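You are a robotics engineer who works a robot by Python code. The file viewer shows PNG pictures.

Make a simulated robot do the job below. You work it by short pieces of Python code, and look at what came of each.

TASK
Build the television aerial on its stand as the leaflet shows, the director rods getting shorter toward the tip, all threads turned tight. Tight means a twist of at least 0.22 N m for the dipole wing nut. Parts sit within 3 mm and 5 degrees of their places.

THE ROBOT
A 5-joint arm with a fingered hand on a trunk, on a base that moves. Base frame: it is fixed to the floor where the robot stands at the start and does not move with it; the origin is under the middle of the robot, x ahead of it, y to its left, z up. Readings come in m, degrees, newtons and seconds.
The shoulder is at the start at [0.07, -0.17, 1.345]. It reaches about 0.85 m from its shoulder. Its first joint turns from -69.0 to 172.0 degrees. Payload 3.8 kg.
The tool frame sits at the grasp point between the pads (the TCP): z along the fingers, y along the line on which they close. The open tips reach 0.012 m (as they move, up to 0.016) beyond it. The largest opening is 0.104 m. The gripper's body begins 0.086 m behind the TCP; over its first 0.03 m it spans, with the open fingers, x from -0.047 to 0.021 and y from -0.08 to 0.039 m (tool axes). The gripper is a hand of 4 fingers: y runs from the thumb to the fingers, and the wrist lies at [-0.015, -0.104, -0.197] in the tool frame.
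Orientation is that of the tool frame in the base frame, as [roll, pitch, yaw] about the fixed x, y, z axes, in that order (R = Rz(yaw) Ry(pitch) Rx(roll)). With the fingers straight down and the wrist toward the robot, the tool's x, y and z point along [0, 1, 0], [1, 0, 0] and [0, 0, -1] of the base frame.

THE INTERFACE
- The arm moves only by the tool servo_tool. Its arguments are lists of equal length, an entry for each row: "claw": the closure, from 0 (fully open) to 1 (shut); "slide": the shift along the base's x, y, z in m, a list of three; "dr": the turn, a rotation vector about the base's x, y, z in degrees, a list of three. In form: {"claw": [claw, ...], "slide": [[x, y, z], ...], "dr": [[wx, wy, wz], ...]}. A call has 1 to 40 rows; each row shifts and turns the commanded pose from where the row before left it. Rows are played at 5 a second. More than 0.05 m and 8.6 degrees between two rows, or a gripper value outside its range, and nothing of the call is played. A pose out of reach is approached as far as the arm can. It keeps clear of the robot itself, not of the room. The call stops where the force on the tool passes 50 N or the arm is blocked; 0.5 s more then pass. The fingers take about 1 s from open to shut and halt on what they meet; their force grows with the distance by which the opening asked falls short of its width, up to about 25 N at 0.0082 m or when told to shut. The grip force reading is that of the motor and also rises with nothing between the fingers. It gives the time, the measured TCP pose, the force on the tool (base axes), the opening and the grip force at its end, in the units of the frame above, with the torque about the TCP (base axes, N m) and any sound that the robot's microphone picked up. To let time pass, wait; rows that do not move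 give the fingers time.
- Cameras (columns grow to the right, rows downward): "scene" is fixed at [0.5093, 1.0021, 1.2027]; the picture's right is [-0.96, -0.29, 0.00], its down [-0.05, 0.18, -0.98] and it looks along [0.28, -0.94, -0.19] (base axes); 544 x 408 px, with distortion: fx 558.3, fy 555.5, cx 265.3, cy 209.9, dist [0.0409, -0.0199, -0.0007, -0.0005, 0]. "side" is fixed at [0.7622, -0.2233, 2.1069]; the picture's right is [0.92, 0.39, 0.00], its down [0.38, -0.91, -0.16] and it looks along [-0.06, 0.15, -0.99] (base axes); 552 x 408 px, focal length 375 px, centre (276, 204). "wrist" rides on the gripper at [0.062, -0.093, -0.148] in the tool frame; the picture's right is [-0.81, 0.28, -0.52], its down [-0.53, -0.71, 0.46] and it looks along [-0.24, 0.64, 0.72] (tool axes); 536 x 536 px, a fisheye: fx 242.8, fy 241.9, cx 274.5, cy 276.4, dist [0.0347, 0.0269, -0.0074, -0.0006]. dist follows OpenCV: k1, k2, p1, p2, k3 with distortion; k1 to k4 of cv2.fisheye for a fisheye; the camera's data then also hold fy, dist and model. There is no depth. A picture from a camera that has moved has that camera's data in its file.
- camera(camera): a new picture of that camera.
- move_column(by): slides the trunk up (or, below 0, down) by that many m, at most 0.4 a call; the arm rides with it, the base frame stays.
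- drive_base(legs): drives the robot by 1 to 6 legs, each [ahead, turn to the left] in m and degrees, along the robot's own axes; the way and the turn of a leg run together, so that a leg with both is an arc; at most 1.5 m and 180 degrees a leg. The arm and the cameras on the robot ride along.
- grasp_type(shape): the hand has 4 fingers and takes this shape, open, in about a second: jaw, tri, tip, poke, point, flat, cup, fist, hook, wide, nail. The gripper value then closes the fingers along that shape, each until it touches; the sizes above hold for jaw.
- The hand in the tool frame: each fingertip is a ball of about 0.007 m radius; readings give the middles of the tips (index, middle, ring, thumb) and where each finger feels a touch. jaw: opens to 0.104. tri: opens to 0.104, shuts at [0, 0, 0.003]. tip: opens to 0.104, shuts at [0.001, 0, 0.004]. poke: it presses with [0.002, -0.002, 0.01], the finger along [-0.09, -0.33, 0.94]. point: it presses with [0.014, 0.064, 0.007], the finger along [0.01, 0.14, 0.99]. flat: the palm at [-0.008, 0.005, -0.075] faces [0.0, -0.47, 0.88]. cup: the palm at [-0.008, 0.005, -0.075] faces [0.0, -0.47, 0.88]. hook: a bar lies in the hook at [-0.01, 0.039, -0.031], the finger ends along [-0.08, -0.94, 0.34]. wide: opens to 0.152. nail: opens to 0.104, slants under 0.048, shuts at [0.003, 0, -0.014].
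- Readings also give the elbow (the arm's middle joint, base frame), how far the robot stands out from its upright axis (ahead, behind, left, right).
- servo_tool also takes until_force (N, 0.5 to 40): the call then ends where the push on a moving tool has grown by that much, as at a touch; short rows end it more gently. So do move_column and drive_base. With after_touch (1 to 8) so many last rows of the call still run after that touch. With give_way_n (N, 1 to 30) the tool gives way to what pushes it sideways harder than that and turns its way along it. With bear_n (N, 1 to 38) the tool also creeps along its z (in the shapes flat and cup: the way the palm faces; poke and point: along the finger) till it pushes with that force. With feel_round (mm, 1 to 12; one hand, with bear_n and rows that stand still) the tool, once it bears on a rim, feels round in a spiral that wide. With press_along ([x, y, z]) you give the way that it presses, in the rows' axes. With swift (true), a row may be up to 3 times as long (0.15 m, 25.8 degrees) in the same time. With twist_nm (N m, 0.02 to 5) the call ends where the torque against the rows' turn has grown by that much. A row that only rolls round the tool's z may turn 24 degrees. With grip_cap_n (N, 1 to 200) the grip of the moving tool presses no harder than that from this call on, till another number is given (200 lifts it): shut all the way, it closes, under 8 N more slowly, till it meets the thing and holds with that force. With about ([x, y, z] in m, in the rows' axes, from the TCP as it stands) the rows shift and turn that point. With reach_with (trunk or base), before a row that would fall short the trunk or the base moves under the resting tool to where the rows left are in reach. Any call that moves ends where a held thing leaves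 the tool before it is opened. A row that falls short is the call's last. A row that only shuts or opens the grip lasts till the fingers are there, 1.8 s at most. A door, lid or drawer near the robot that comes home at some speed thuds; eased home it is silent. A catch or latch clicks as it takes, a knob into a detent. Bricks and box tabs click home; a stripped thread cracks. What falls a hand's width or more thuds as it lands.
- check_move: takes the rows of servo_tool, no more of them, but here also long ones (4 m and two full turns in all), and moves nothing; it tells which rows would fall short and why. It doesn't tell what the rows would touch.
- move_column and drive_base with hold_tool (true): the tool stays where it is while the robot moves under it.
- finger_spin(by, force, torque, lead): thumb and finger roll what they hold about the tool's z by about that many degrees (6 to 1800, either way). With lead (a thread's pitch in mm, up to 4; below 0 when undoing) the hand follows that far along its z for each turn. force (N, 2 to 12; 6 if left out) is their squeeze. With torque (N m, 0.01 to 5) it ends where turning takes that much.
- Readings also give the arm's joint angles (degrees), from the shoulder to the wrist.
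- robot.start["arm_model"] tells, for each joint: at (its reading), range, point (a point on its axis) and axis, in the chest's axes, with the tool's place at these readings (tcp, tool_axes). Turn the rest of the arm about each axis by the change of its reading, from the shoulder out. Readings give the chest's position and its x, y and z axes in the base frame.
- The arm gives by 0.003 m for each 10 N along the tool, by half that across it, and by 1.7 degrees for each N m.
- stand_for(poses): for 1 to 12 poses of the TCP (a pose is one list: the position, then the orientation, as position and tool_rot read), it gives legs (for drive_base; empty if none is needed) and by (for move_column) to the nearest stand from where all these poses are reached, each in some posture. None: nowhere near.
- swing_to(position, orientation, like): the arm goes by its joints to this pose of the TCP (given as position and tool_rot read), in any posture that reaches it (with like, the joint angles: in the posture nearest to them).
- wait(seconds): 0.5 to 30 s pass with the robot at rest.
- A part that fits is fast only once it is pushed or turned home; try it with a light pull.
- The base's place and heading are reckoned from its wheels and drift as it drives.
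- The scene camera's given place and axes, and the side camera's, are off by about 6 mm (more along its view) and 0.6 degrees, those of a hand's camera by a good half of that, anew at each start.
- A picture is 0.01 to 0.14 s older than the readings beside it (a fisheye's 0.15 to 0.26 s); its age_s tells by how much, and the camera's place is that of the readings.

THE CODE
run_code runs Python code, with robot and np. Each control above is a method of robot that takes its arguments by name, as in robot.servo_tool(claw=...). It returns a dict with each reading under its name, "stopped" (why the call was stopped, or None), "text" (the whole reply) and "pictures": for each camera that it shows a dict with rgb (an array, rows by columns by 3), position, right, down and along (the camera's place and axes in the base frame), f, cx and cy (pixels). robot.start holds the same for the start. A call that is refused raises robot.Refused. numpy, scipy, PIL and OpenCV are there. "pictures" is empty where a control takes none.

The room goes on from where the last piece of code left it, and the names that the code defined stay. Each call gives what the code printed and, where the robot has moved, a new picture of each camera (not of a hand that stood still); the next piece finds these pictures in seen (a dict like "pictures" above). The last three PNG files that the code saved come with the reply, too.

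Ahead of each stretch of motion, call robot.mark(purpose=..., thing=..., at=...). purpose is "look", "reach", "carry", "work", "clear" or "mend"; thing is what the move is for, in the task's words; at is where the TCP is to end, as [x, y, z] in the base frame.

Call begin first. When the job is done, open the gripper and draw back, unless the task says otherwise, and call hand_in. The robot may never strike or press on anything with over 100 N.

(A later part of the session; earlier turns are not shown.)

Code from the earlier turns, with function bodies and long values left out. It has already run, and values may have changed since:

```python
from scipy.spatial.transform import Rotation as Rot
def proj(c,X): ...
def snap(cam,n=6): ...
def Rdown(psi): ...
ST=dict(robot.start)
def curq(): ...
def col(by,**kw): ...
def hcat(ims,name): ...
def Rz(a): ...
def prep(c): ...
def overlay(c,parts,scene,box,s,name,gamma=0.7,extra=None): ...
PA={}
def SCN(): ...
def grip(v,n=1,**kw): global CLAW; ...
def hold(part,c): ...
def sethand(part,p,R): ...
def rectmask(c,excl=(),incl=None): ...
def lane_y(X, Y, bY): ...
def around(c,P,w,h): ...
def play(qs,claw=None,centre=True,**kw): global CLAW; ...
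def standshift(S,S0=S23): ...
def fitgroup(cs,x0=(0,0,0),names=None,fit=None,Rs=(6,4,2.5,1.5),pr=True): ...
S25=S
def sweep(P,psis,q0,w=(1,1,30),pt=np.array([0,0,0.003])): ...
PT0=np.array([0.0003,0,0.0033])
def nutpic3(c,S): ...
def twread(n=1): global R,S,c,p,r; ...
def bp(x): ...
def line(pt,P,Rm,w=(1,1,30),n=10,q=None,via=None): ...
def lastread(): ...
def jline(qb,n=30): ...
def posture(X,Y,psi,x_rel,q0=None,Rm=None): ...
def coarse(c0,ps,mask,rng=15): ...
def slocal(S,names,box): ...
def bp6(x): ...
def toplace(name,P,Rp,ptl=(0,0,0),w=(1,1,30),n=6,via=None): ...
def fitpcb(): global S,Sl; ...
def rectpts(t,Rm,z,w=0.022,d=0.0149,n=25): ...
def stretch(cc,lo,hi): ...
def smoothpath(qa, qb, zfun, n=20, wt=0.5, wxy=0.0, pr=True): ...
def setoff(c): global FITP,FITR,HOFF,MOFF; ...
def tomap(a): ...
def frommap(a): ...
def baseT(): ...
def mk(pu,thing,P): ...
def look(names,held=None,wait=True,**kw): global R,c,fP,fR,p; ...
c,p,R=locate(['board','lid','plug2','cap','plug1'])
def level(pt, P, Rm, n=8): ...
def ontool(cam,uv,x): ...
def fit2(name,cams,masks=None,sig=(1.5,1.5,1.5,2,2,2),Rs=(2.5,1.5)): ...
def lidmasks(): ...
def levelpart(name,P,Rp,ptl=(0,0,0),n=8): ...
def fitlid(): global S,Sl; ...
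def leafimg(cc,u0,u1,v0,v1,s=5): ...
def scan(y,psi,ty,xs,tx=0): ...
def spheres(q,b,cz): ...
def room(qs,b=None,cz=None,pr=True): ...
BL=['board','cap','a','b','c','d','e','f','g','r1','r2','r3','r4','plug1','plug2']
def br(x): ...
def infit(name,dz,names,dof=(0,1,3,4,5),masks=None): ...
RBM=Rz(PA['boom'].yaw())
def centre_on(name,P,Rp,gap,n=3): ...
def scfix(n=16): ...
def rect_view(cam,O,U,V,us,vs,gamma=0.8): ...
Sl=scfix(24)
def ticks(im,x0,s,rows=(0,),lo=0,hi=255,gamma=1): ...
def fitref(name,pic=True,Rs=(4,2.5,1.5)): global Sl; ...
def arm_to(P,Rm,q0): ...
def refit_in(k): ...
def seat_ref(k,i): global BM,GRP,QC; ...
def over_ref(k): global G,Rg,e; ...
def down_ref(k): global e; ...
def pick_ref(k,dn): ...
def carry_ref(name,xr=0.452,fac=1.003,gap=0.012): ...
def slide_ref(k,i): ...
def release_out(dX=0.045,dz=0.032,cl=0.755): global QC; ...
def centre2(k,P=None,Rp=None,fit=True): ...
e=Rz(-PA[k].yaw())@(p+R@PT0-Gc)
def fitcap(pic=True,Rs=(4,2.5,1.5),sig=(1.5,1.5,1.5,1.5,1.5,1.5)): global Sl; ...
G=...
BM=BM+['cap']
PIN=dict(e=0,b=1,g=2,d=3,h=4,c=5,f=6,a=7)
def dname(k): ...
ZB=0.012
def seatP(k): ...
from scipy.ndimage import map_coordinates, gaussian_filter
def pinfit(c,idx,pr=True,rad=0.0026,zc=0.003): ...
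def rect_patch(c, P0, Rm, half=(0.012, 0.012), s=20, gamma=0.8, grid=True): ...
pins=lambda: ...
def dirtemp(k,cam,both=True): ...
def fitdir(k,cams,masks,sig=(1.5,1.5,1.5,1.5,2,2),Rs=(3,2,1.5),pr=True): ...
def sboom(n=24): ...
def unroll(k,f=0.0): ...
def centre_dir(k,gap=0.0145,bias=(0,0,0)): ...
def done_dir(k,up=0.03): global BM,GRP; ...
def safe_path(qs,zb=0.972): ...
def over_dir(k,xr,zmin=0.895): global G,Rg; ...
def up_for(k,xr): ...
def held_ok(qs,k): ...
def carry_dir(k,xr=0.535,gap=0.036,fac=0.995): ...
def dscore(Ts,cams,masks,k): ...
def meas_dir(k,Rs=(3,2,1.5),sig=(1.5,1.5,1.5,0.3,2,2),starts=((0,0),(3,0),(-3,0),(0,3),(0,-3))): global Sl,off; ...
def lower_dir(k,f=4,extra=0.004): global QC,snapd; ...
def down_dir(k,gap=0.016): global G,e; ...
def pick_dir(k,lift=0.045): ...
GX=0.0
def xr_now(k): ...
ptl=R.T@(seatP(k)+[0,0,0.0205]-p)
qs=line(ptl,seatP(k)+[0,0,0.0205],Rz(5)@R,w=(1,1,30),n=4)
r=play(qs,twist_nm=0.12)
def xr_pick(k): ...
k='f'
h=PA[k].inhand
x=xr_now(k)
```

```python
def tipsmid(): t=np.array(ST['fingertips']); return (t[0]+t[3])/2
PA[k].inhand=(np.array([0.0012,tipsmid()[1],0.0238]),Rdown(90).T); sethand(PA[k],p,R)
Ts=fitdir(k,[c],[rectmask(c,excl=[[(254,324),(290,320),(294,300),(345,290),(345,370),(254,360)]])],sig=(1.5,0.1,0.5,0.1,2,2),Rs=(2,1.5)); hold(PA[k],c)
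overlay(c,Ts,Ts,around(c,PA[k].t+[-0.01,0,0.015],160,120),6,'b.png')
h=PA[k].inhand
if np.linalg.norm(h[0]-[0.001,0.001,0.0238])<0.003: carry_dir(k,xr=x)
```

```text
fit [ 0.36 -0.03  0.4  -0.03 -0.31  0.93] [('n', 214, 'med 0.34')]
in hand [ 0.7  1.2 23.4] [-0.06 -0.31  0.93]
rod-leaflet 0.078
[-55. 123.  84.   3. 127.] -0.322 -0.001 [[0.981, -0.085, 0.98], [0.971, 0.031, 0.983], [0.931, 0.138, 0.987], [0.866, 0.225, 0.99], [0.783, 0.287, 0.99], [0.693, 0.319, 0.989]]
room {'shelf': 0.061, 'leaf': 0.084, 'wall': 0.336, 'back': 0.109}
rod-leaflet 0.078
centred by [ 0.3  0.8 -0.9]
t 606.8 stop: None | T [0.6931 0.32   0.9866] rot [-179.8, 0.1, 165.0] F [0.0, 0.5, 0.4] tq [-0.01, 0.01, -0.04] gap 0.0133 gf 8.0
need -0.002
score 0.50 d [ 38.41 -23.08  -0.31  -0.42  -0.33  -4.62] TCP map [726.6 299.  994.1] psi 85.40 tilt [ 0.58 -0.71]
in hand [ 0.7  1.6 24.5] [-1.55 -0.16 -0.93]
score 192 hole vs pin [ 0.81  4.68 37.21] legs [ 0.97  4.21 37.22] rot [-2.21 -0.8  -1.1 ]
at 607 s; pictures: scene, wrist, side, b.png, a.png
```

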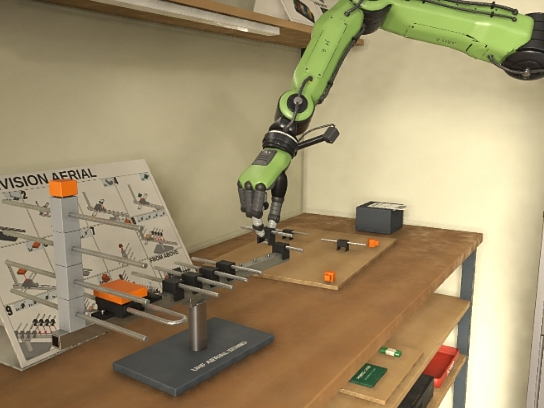

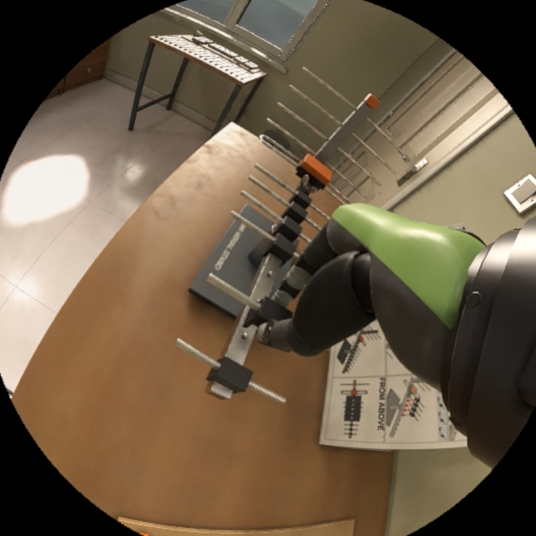

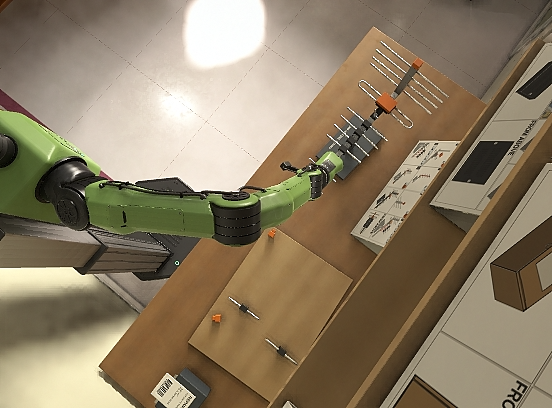

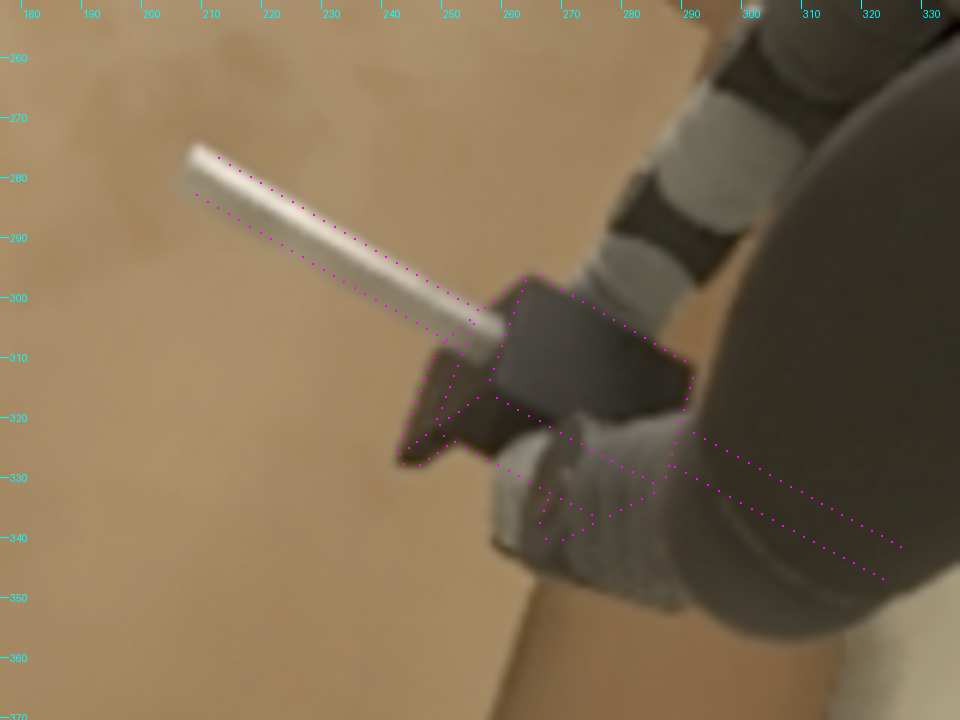

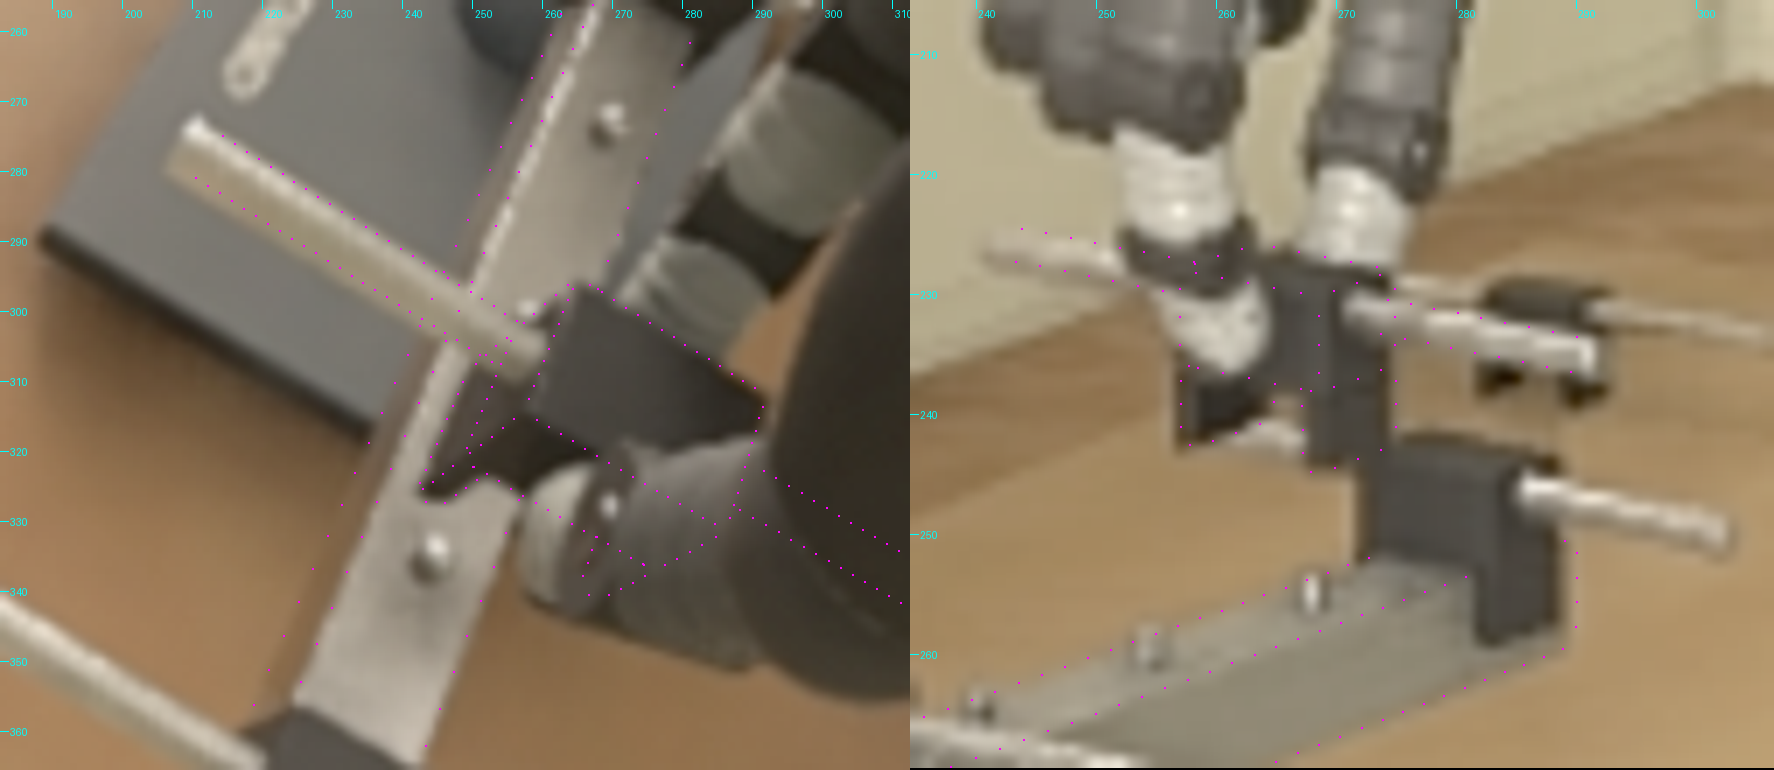

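```python
VIEWS=[c]
def fit_placed(n,cams,masks=None,sig=(1.5,1.5,1.5,3,3,3),Rs=(2.5,1.5,1.5),pic='b.png'):
    P_=PA[n]; t0,R0=P_.t.copy(),P_.R.copy()
    Ts=fitdir(n,cams,masks or [None]*len(cams),sig=sig,Rs=Rs)
    print(n,'off',np.round(RBM.T@(P_.w([0,0,ZB])-seatP(n)-[0,0,ZB])*1000,2),'rot',np.round(Rot.from_matrix(RBM.T@P_.R).as_euler('xyz',degrees=True),2),'total %.2f'%np.degrees(Rot.from_matrix(RBM.T@P_.R).magnitude()))
    oth=[q for q in SCN() if q is not P_]
    if pic: hcat([overlay(cm,[T],oth+[T],around(cm,P_.t+[0,0,0.015],120 if cm.get('model')=='fisheye' else 60,80 if cm.get('model')=='fisheye' else 40),7 if cm.get('model')=='fisheye' else 14,None) for cm,T in zip(cams,Ts)],pic)
    P_.t,P_.R=t0,R0
fit_placed('a',[c],pic=None); fit_placed('a',[Sl],pic=None); fit_placed('a',[c,Sl])
```

```text
fit [ 2.07  2.02 -8.25 -2.46  1.06  0.92] [('n', 172, 'med 0.24')]
a off [ 1.78  1.79 -7.74] rot [-2.58  0.71 -2.9 ] total 3.93
fit [ 0.23  0.29  0.6  -1.43 -0.11  3.95] [('n', 108, 'med 0.21')]
a off [0.25 0.09 1.1 ] rot [-1.41 -0.27  0.16] total 1.44
fit [-0.21 -0.14  0.42 -4.02  0.89  1.72] [('n', 204, 'med 0.35'), ('n', 108, 'med 0.38')]
a off [-0.27 -0.76  0.95] rot [-4.1   0.37 -2.09] total 4.62
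at 607 s; pictures: b.png
```

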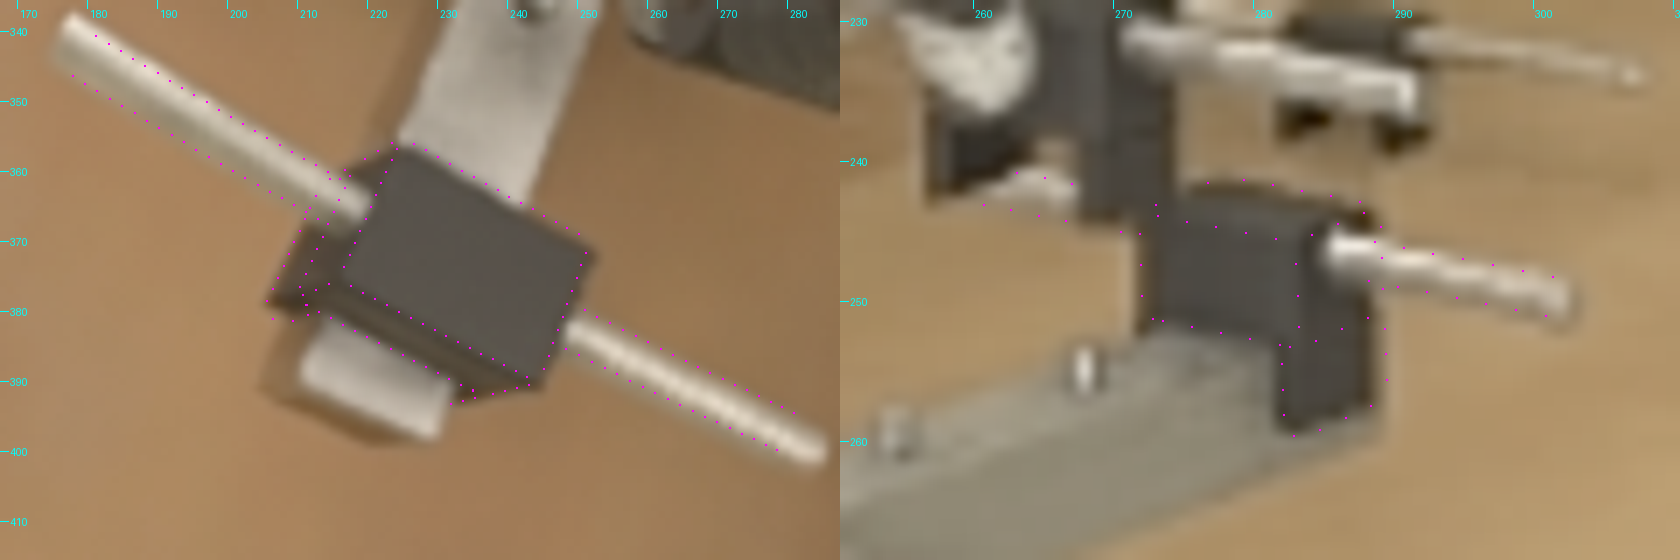

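```python
W2=snap('wrist',24); c2=dict(c); c2.update(rgb=W2['rgb'],rgbf=W2['rgbf']); c2.pop('feat',None); c2.pop('G',None); prep(c2); VIEWS=[c2]
P0=seatP('a')+[0,0,0.023]
rect_patch(c2,P0,RBM,half=(0.058,0.032),s=14,gamma=0.6).save('a.png')
print(np.round(RBM.T@(c2['position']-P0)*1000,1))
```

```text
[-59.  -49.1 180.6]
at 607 s; pictures: a.png
```

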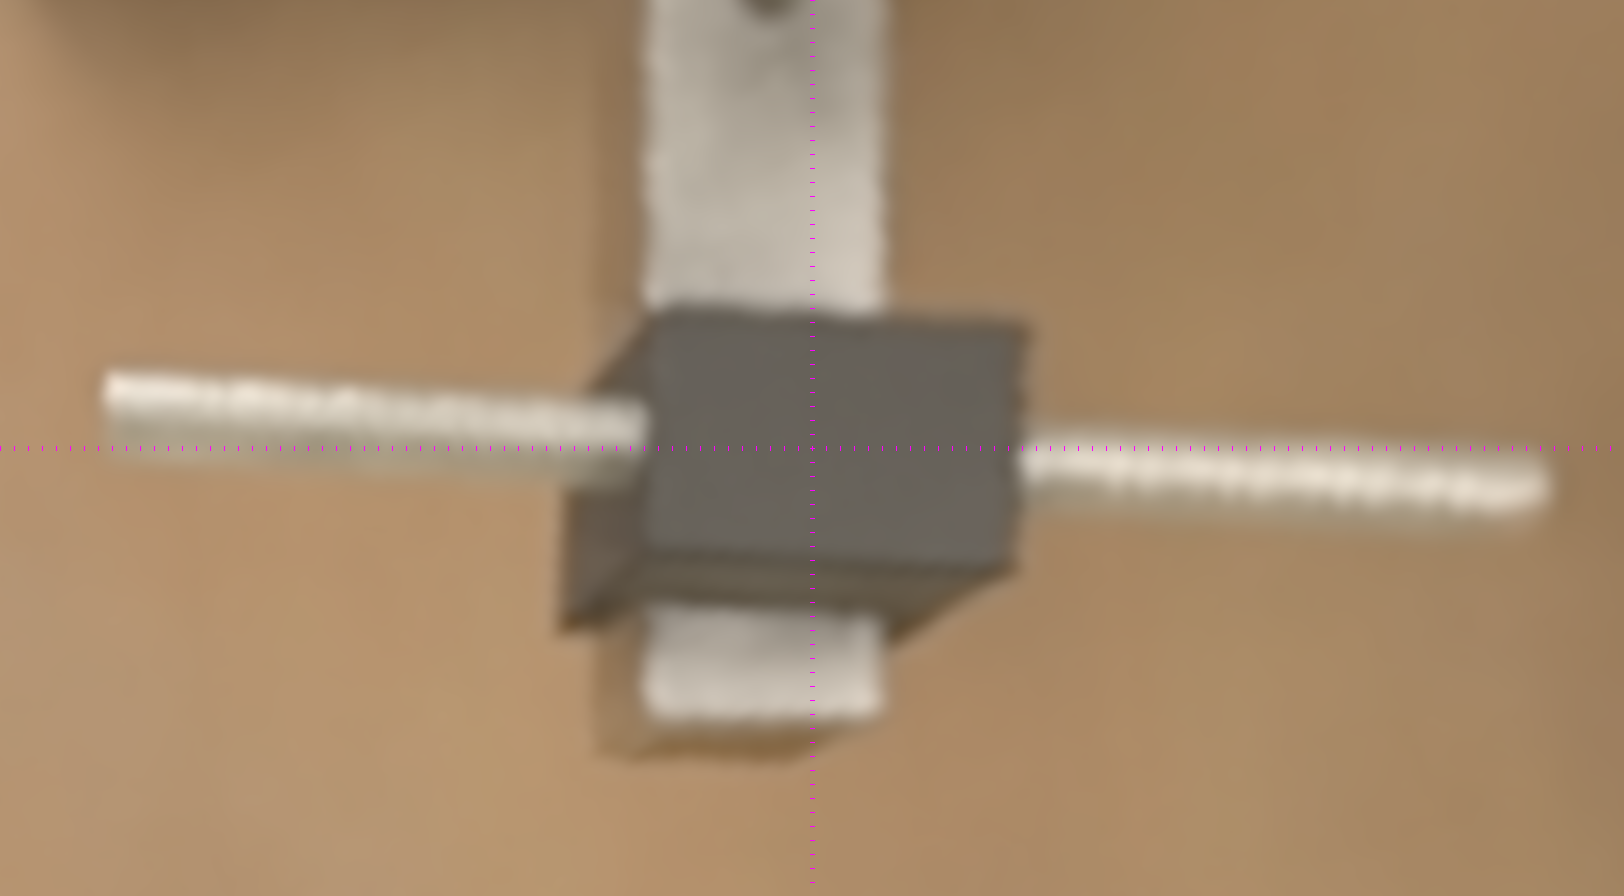

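```python
PA['a'].R=Rz(-3.4)@RBM
unroll(k); centre_dir(k,bias=(0.1,-0.2,0))
```

```text
in hand [ 0.7  2.1 24.5] [ 0.66 -0.16 -0.93]
gap after 38.0 [ 1.  -1.4  0.3  1.3 -1.9]
centred by [-0.3 -0.7  0.8]
t 608.0 stop: None | T [0.6924 0.3154 0.9876] rot [-180.0, -0.6, 166.0] F [0.0, 0.1, -0.6] tq [0.03, -0.01, 0.02] gap 0.0133 gf 8.0
t 609.0 stop: None | T [0.6928 0.315  0.9654] rot [-179.9, -0.5, 166.0] F [-0.5, 0.2, -0.2] tq [-0.01, -0.01, -0.01] gap 0.0131 gf 7.8
score 0.52 d [ 38.48 -22.92  -0.39  -0.51  -0.34  -4.59] TCP map [726.6 292.2 971.6] psi 86.39 tilt [-0.15 -0.6 ]
in hand [ 0.3  1.4 24.6] [-2.94 -0.28  0.82]
score 197 hole vs pin [ 1.45 -2.01 14.69] legs [ 1.51 -2.75 14.72] rot [-3.54 -0.17  1.64]
at 610 s; pictures: scene, wrist, side, a.png
```

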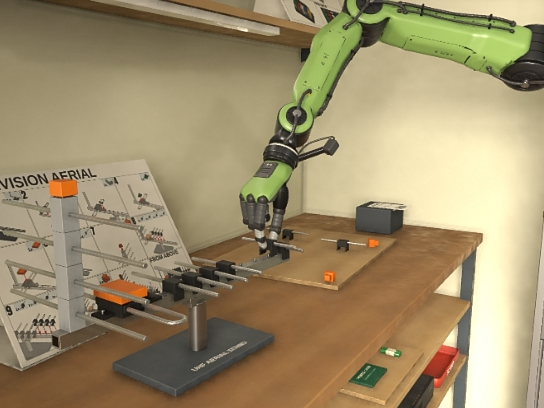

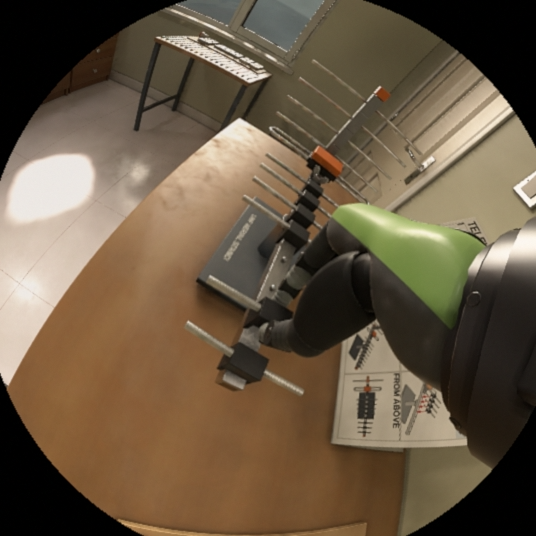

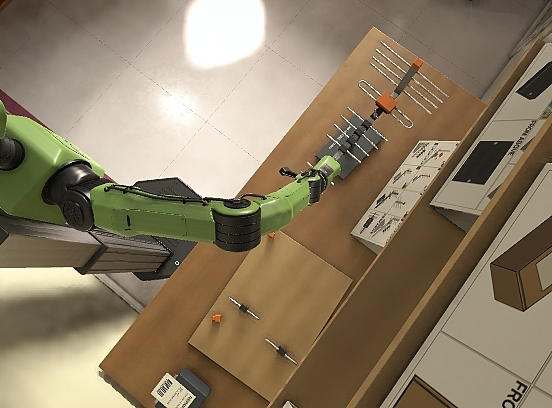

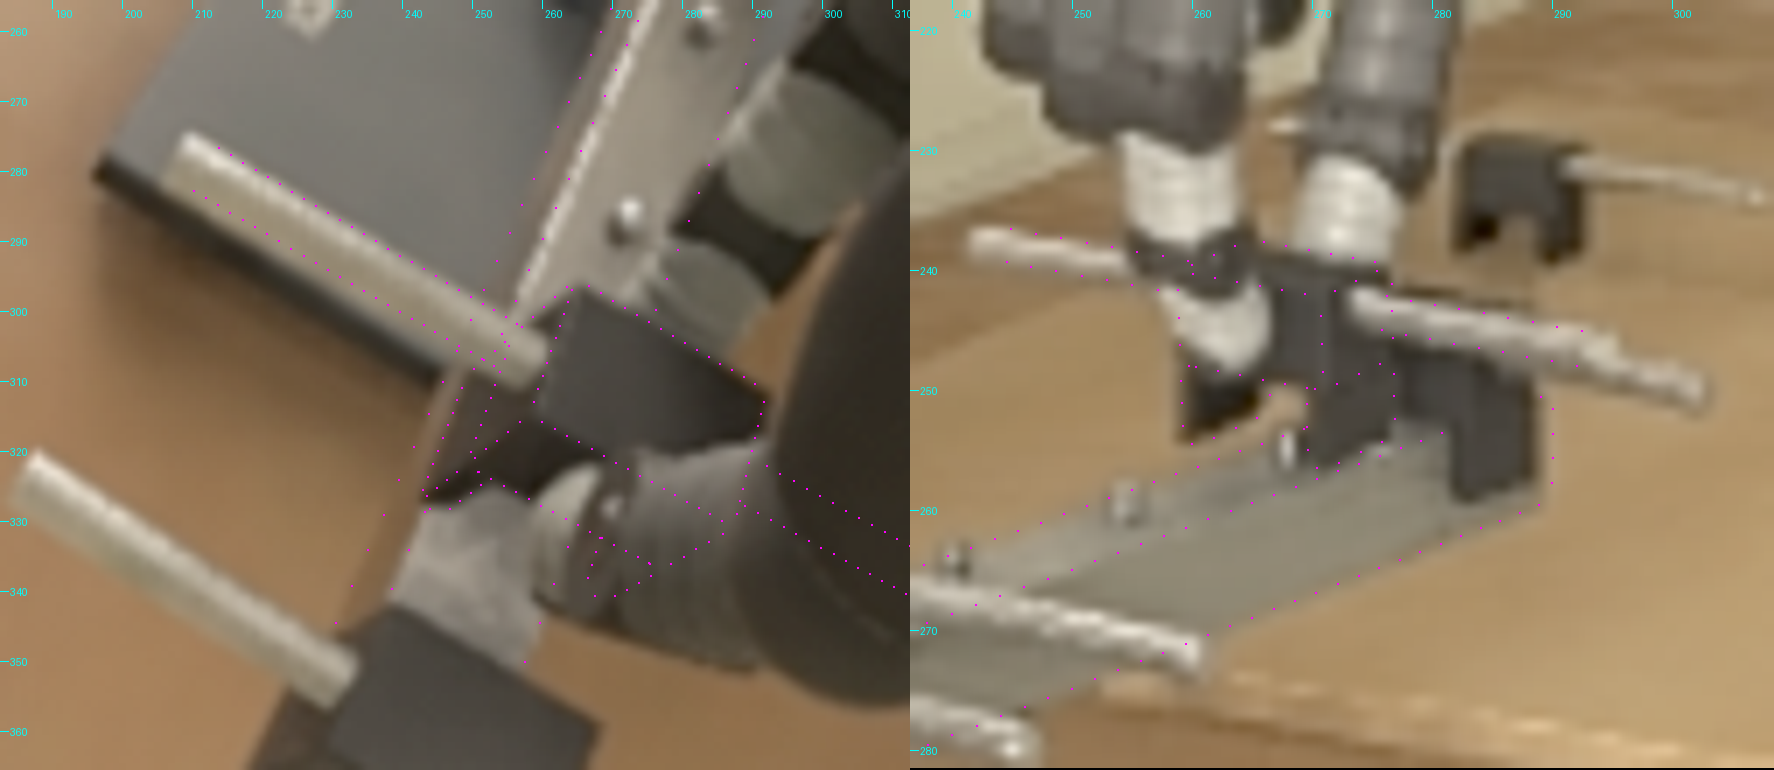

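```python
unroll(k); centre_dir(k,bias=(0.1,0,0))
```

```text
in hand [ 0.3  2.1 24.6] [ 0.61 -0.28  0.82]
gap after 12.8 [-0.6  0.7  0.2 -1.3  2.1]
gives max [0.1 0.1 0. ] last [-0.1  0.1 -0. ] q [-54. 122.  84.   3. 127.]
t 610.2 stop: None | T [0.6903 0.3161 0.9627] rot [179.7, -0.9, 164.7] F [0.7, -0.2, 0.0] tq [0.01, 0.03, -0.01] gap 0.0139 gf 7.6
joints off plan [ 0.1135 -0.309   0.429  -0.5329 -0.4524]
score 0.50 d [ 38.04 -20.97   0.61  -0.5   -0.32  -4.67] TCP map [724.7 294.3 970.7] psi 85.11 tilt [-0.48 -0.17]
in hand [-0.   1.9 25. ] [-2.45 -0.37  0.81]
score 194 hole vs pin [-0.35  0.39 13.33] legs [-0.37 -0.16 13.34] rot [-2.65  0.1   0.34]
at 611 s; pictures: scene, wrist, side, a.png
```

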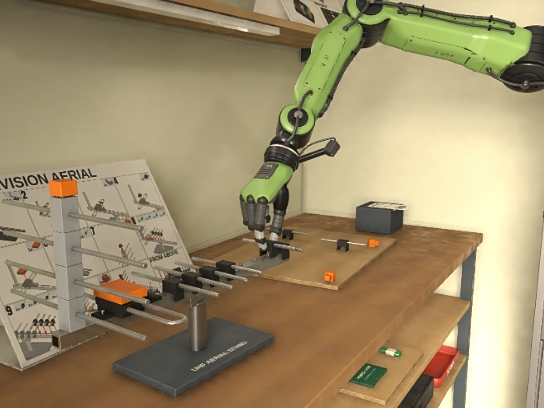

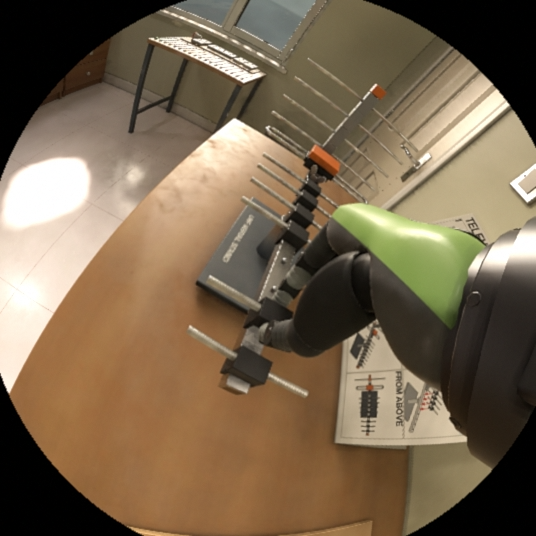

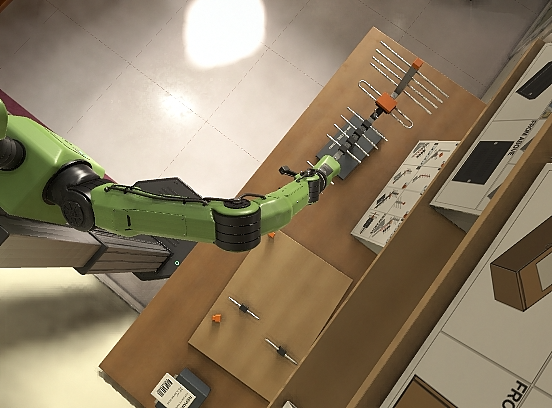

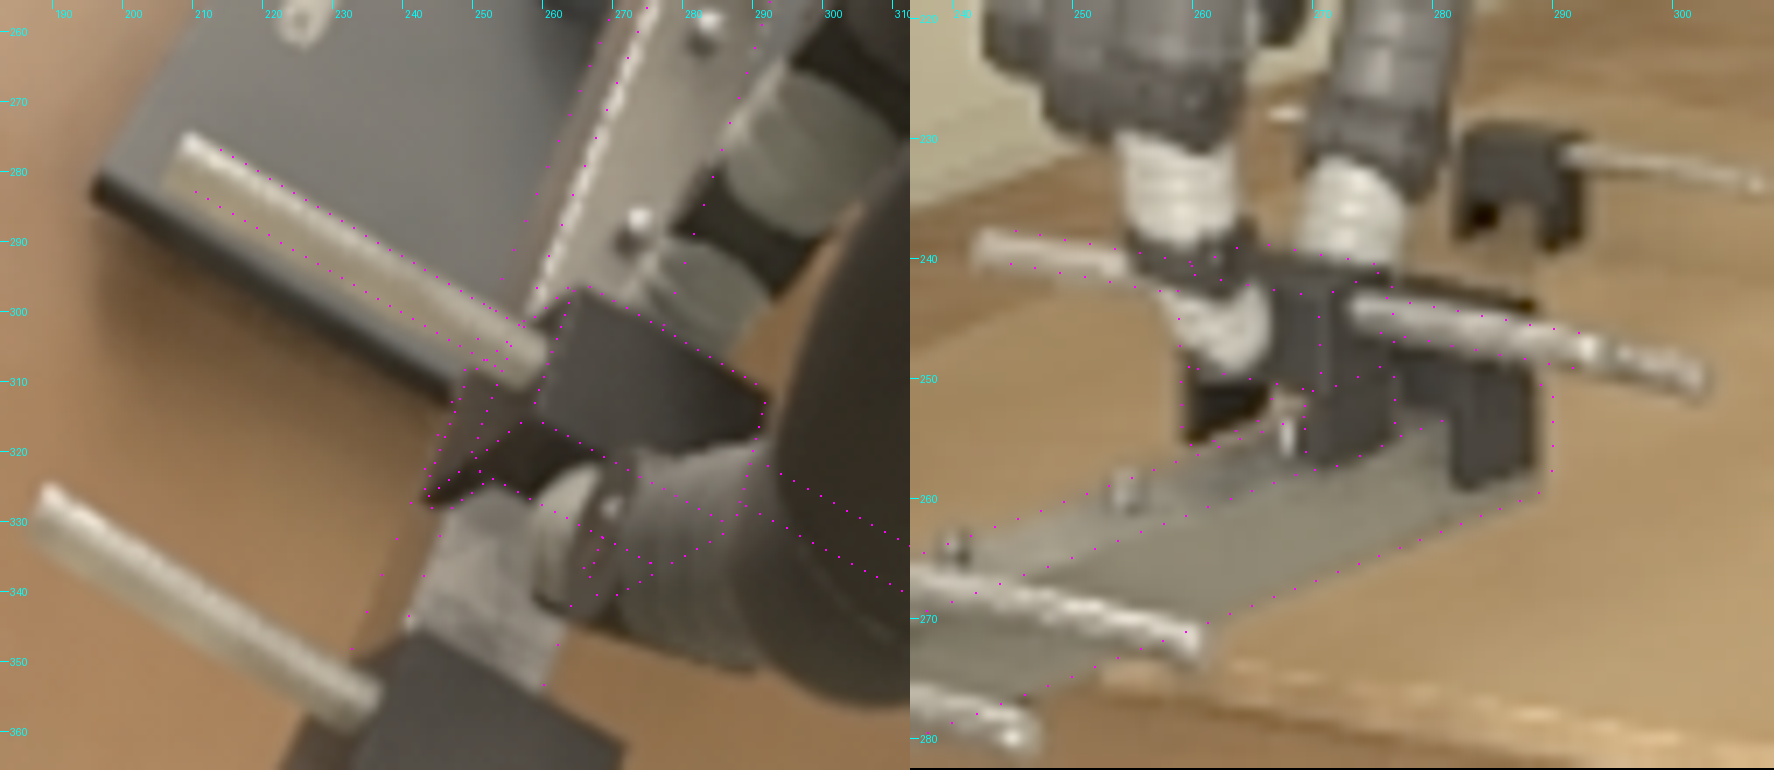

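```python
def boom_edges(c,ys,pic='b.png'):
    im=np.asarray(c.get('rgbf',c['rgb']),float); out=[]
    for y0,y1 in ys:
        X=np.arange(-14,14.01,0.1); Y=np.linspace(y0,y1,15); P=PA['boom'].w(np.array([(x,y,0) for y in Y for x in X])*1e-3); uv=proj(c,P)
        pr=np.stack([map_coordinates(im[...,j],[uv[:,1],uv[:,0]],order=3,mode='nearest') for j in range(3)],1).reshape(len(Y),len(X),3).mean(0)
        g_=np.linalg.norm(np.gradient(pr,axis=0),axis=1); l=np.where((X>-11)&(X<-6.8))[0]; r=np.where((X>6.5)&(X<11))[0]
        a,b=X[l[g_[l].argmax()]],X[r[g_[r].argmax()]]; out.append((a+b)/2); print('y',y0,y1,'edges %.2f %.2f centre %.2f'%(a,b,(a+b)/2))
    return out
boom_edges(c,[(-366,-358),(-402,-399),(-300,-280)])
rect_patch(c,PA['boom'].w([0,-0.35,0]),RBM,half=(0.03,0.06),s=8,gamma=0.6).save('b.png')
```

```text
y -366 -358 edges -9.00 9.20 centre 0.10
y -402 -399 edges -8.90 8.50 centre -0.20
y -300 -280 edges -9.20 6.60 centre -1.30
at 611 s; pictures: b.png
```

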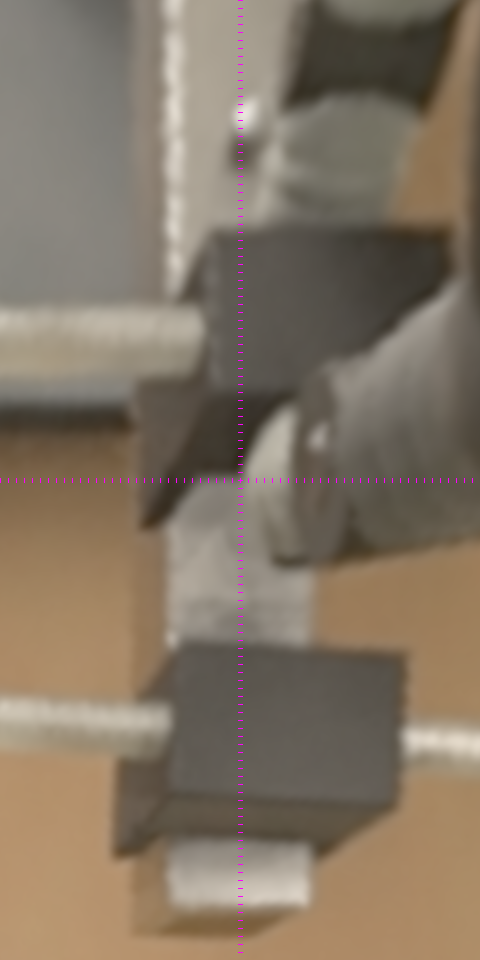

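```python
lower_dir(k,f=3)
```

```text
t 612.4 stop: the force on the tool changed by as much as was asked; the commanded pose is now the measured one | T [0.6918 0.3159 0.9507] rot [179.8, -0.8, 164.7] F [0.1, -1.6, 3.8] tq [-0.02, 0.0, 0.01] gap 0.0139 gf 8.0
down 12.1
F [ 0.5 -1.5  3.8] tips [[0.0001, 0.0141, 0.0044], [-0.0075, -0.0017, -0.059], [-0.0244, -0.0035, -0.0666], [0.0006, -0.0146, 0.0039]] touch [[0.0002, 0.0099, 0.0046], None, None, [0.0013, -0.0081, 0.0031]] gap 0.0139 gf 8.0 ['heard: snap']
score 0.47 d [ 38.38 -21.02  -0.66  -0.44  -0.35  -4.81] TCP map [724.8 294.8 957.6] psi 85.01 tilt [-0.33 -0.18]
in hand [ 0.6  2.3 23.6] [ 1.09 -1.07  0.71]
score 180 hole vs pin [-0.92  0.64  1.66] legs [-0.76  0.83  1.67] rot [ 0.89 -0.75  0.15]
at 612 s; pictures: scene, wrist, side, a.png
```

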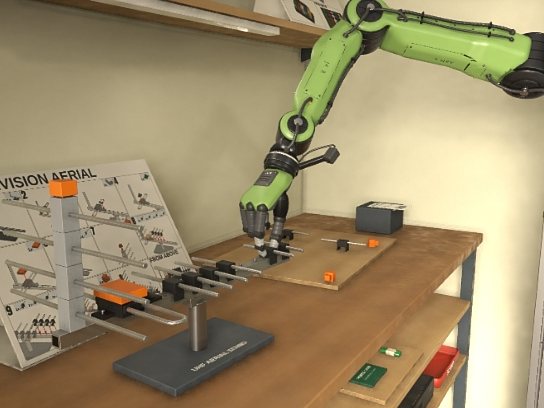

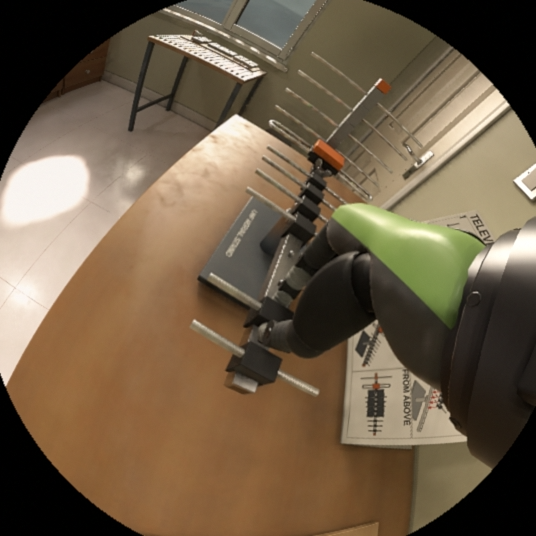

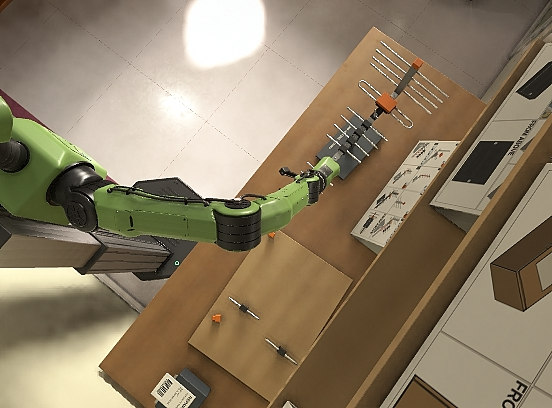

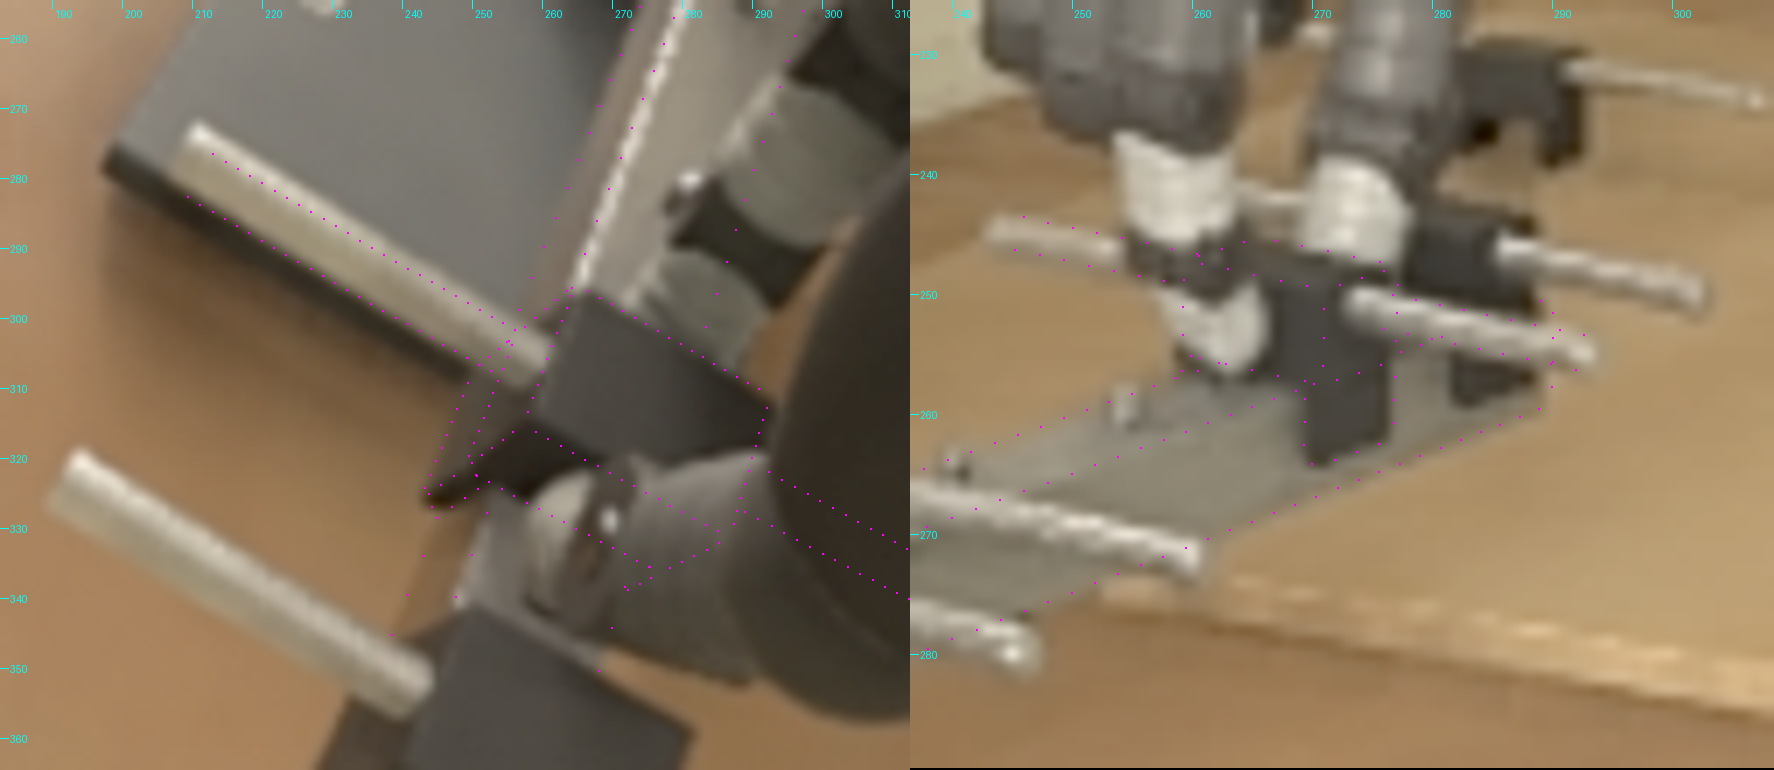

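```python
assert snapd
x=xr_pick('c'); done_dir('f',up_for('c',x))
k='c'; over_dir(k,x)
if np.abs((p+R@PT0-G)[:2]).max()<0.015: down_dir(k)
```

```text
x_rel pick 0.047
t 613.5 stop: None | T [0.6911 0.3173 0.9502] rot [179.8, -0.7, 164.7] F [0.1, 0.6, -0.3] tq [0.0, -0.02, 0.0] gap 0.0213 gf 0.0
tips [[-0.0001, 0.0174, 0.0039], [-0.0077, -0.0033, -0.0571], [-0.0255, -0.0053, -0.0643], [0.0008, -0.0169, 0.0028]] touch [None, None, None, [0.0012, -0.0291, -0.0038]]
t 616.3 stop: None | T [0.6912 0.3159 1.147 ] rot [179.7, -1.0, 164.7] F [-0.3, 0.8, 0.1] tq [-0.02, -0.05, 0.0] gap 0.0221 gf 0.0
shift px (post top, stand plate, boom tip, box) [[0.05, -0.0], [-0.09, 0.05], [0.02, 0.13], [0.26, 0.2]]
room {'shelf': 0.052, 'leaf': 0.184, 'wall': 0.249, 'back': 0.24}
[-55.  53.  53.  40.  49.] [[0.693, 0.316, 1.144], [0.764, 0.249, 1.102], [0.817, 0.163, 1.052], [0.844, 0.063, 0.998], [0.841, -0.047, 0.943], [0.806, -0.158, 0.893]]
centred by [ 0.5  0.1 -0.8]
t 621.0 stop: None | T [ 0.8056 -0.1582  0.8964] rot [-179.9, 0.2, 174.5] F [0.6, 1.0, -0.1] tq [-0.02, -0.02, -0.02] gap 0.0232 gf 0.1
score 0.64 d [ -2.68 -28.91  -2.01   0.16  -0.38  -4.67] TCP map [ 799.  -187.6  900.3] psi 95.00 tilt [ 0.62 -0.01]
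fit [-0.31 -1.54 -1.94] c t=[ 798.7 -188.3  835.8] rpy=[0.   0.   2.79] n 149 / 156 med 0.33 in 0.66
err [-0.   0.7 40.5]
F [-0.1  0.2  0.2] tips [[-0.0003, 0.0179, 0.0044], [-0.0083, -0.0036, -0.0474], [-0.0245, -0.0062, -0.0556], [0.0007, -0.0187, 0.0034]] touch None gap 0.0232 gf 0.2 []
t 622.2 stop: None | T [ 0.8057 -0.1592  0.8927] rot [-179.9, -0.5, 172.1] F [-0.2, -0.2, -0.2] tq [0.02, 0.01, 0.02] gap 0.0232 gf 0.1
t 623.2 stop: None | T [ 0.8057 -0.1586  0.8696] rot [180.0, -0.4, 172.2] F [0.2, -0.5, 0.1] tq [-0.03, -0.01, 0.01] gap 0.0232 gf 0.2
score 0.54 d [ -2.86 -29.68  -0.31   0.33  -0.49  -4.58] TCP map [ 799.3 -187.7  875.4] psi 92.68 tilt [0.03 0.16]
err [ 0.3  0.7 15.6] dpsi -0.11
at 624 s; pictures: scene, wrist, side, a.png
```

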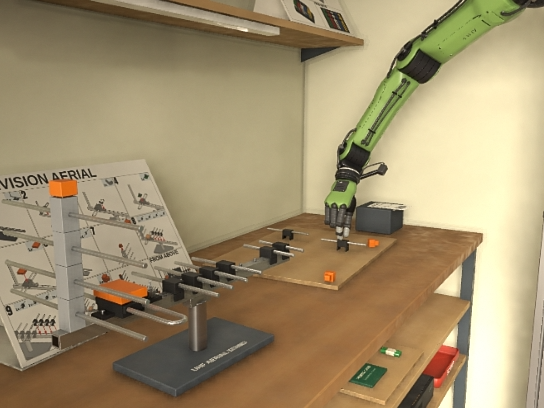

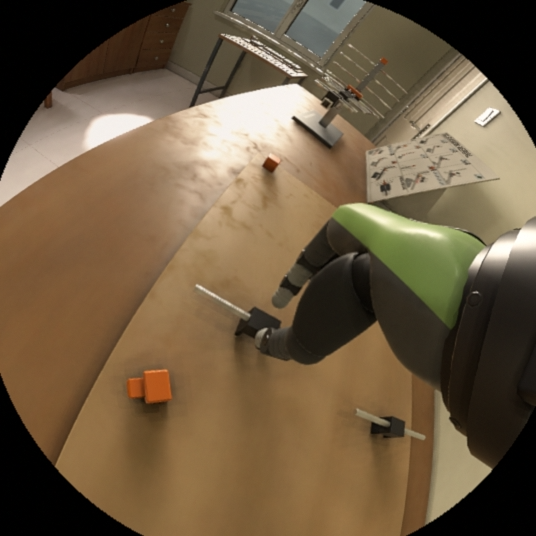

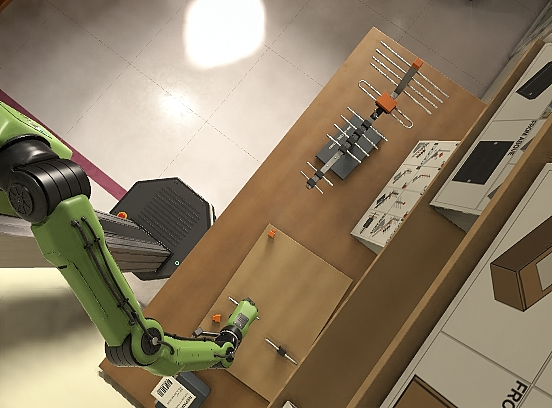

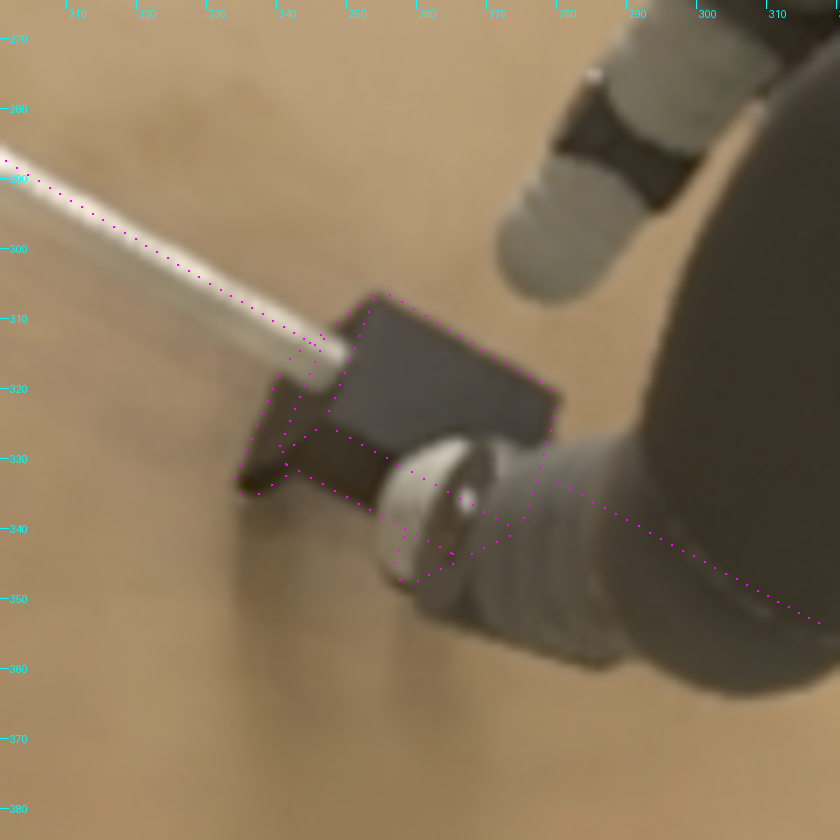

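```python
def pick_dir(k,lift=0.045):
    r=col(-(e[2]-0.0003),until_force=3); print(r['stopped'])
    grip(0.92,2,grip_cap_n=8); assert 0.011<ST['finger_gap']<0.0205
    mk('carry',dname(k),pins()[2+PIN[k]]+[0,0,0.008])
    col(min(lift,ST['trunk travel left (down, up)'][1]-0.002))
    BL.remove(k); PA[k].inhand=(np.array([0.0003+GX+e[0],tipsmid()[1],0.0238]),Rdown(90).T); look(BL,held=k); lastread()
    Ts=fitdir(k,[c],[rectmask(c,excl=[[(254,324),(290,320),(294,300),(345,290),(345,370),(254,360)]])],sig=(1.5,0.1,0.5,0.1,2,2),Rs=(2.5,1.5)); hold(PA[k],c)
    overlay(c,Ts,Ts,around(c,PA[k].t+[-0.01,0,0.015],160,120),6,'b.png')
pick_dir(k,0.04)
h=PA[k].inhand; x=xr_now(k)
if np.linalg.norm(h[0]-[0.001,0,0.0238])<0.003: carry_dir(k,xr=x if x<0.578 else 0.535)
```

```text
t 625.1 stop: None | T [ 0.8068 -0.1582  0.8562] rot [180.0, -0.5, 172.2] F [0.0, 0.4, 0.3] tq [0.0, 0.01, 0.03] gap 0.0232 gf 0.1
None
t 626.6 stop: None | T [ 0.8066 -0.1583  0.8562] rot [180.0, -0.5, 172.2] F [0.0, -0.7, 0.6] tq [0.0, 0.01, 0.04] gap 0.0174 gf 8.1
tips [[-0.0002, 0.014, 0.0039], [-0.0084, -0.0024, -0.0537], [-0.0245, -0.0073, -0.0621], [-0.0009, -0.0146, 0.0022]] touch [[-0.0001, 0.0085, 0.0029], None, None, [0.0006, -0.0094, 0.002]]
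t 627.7 stop: None | T [ 0.8058 -0.1578  0.895 ] rot [180.0, -0.7, 172.3] F [-0.3, -0.3, 0.0] tq [-0.03, 0.04, -0.02] gap 0.0174 gf 8.3
score 0.64 d [ -2.72 -29.37  -2.33   0.26  -0.34  -4.58] TCP map [ 798.6 -187.4  900.3] psi 92.80 tilt [-0.15  0.09]
F [ 0.4 -0.5  0.1] tips [[-0.0002, 0.014, 0.0039], [-0.0086, -0.0018, -0.0582], [-0.0248, -0.0043, -0.0657], [-0.0009, -0.0146, 0.0022]] touch [[0.0001, 0.0084, 0.0027], None, None, [0.0001, -0.0089, 0.0018]] gap 0.0174 gf 7.9 []
fit [-0.5  -0.01 -0.26 -0.01 -0.72  0.05] [('n', 208, 'med 0.27')]
in hand [ 0.8 -0.3 24.1] [-0.04 -0.72  0.05]
x_rel now 0.569
rod-leaflet 0.169
[-55. 129.  76.  10. 132.] -0.287 0.0 [[0.805, -0.159, 0.895], [0.853, -0.045, 0.956], [0.863, 0.072, 1.021], [0.836, 0.183, 1.084], [0.778, 0.28, 1.141], [0.694, 0.356, 1.187]]
room {'shelf': 0.025, 'leaf': 0.175, 'wall': 0.247, 'back': 0.225}
Traceback (most recent call last):
  File "code270", line 11, in <module>
    if np.linalg.norm(h[0]-[0.001,0,0.0238])<0.003: carry_dir(k,xr=x if x<0.578 else 0.535)
                                                    ~~~~~~~~~^^^^^^^^^^^^^^^^^^^^^^^^^^^^^^
  File "code240", line 11, in carry_dir
    print(np.round(q),round(z,3),round(d,3),np.round(W_[::4],3).tolist()); m=room(qs); assert m['shelf']>0.025 and m['leaf']>0.04 and held_ok(qs,k)
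                                                                                              ^^^^^^^^^^^^^^^^^^^^^^^^^^^^^^^^^^^^^^^^^^^^^^^^^^^^^
AssertionError
at 628 s; pictures: scene, wrist, side, b.png
```

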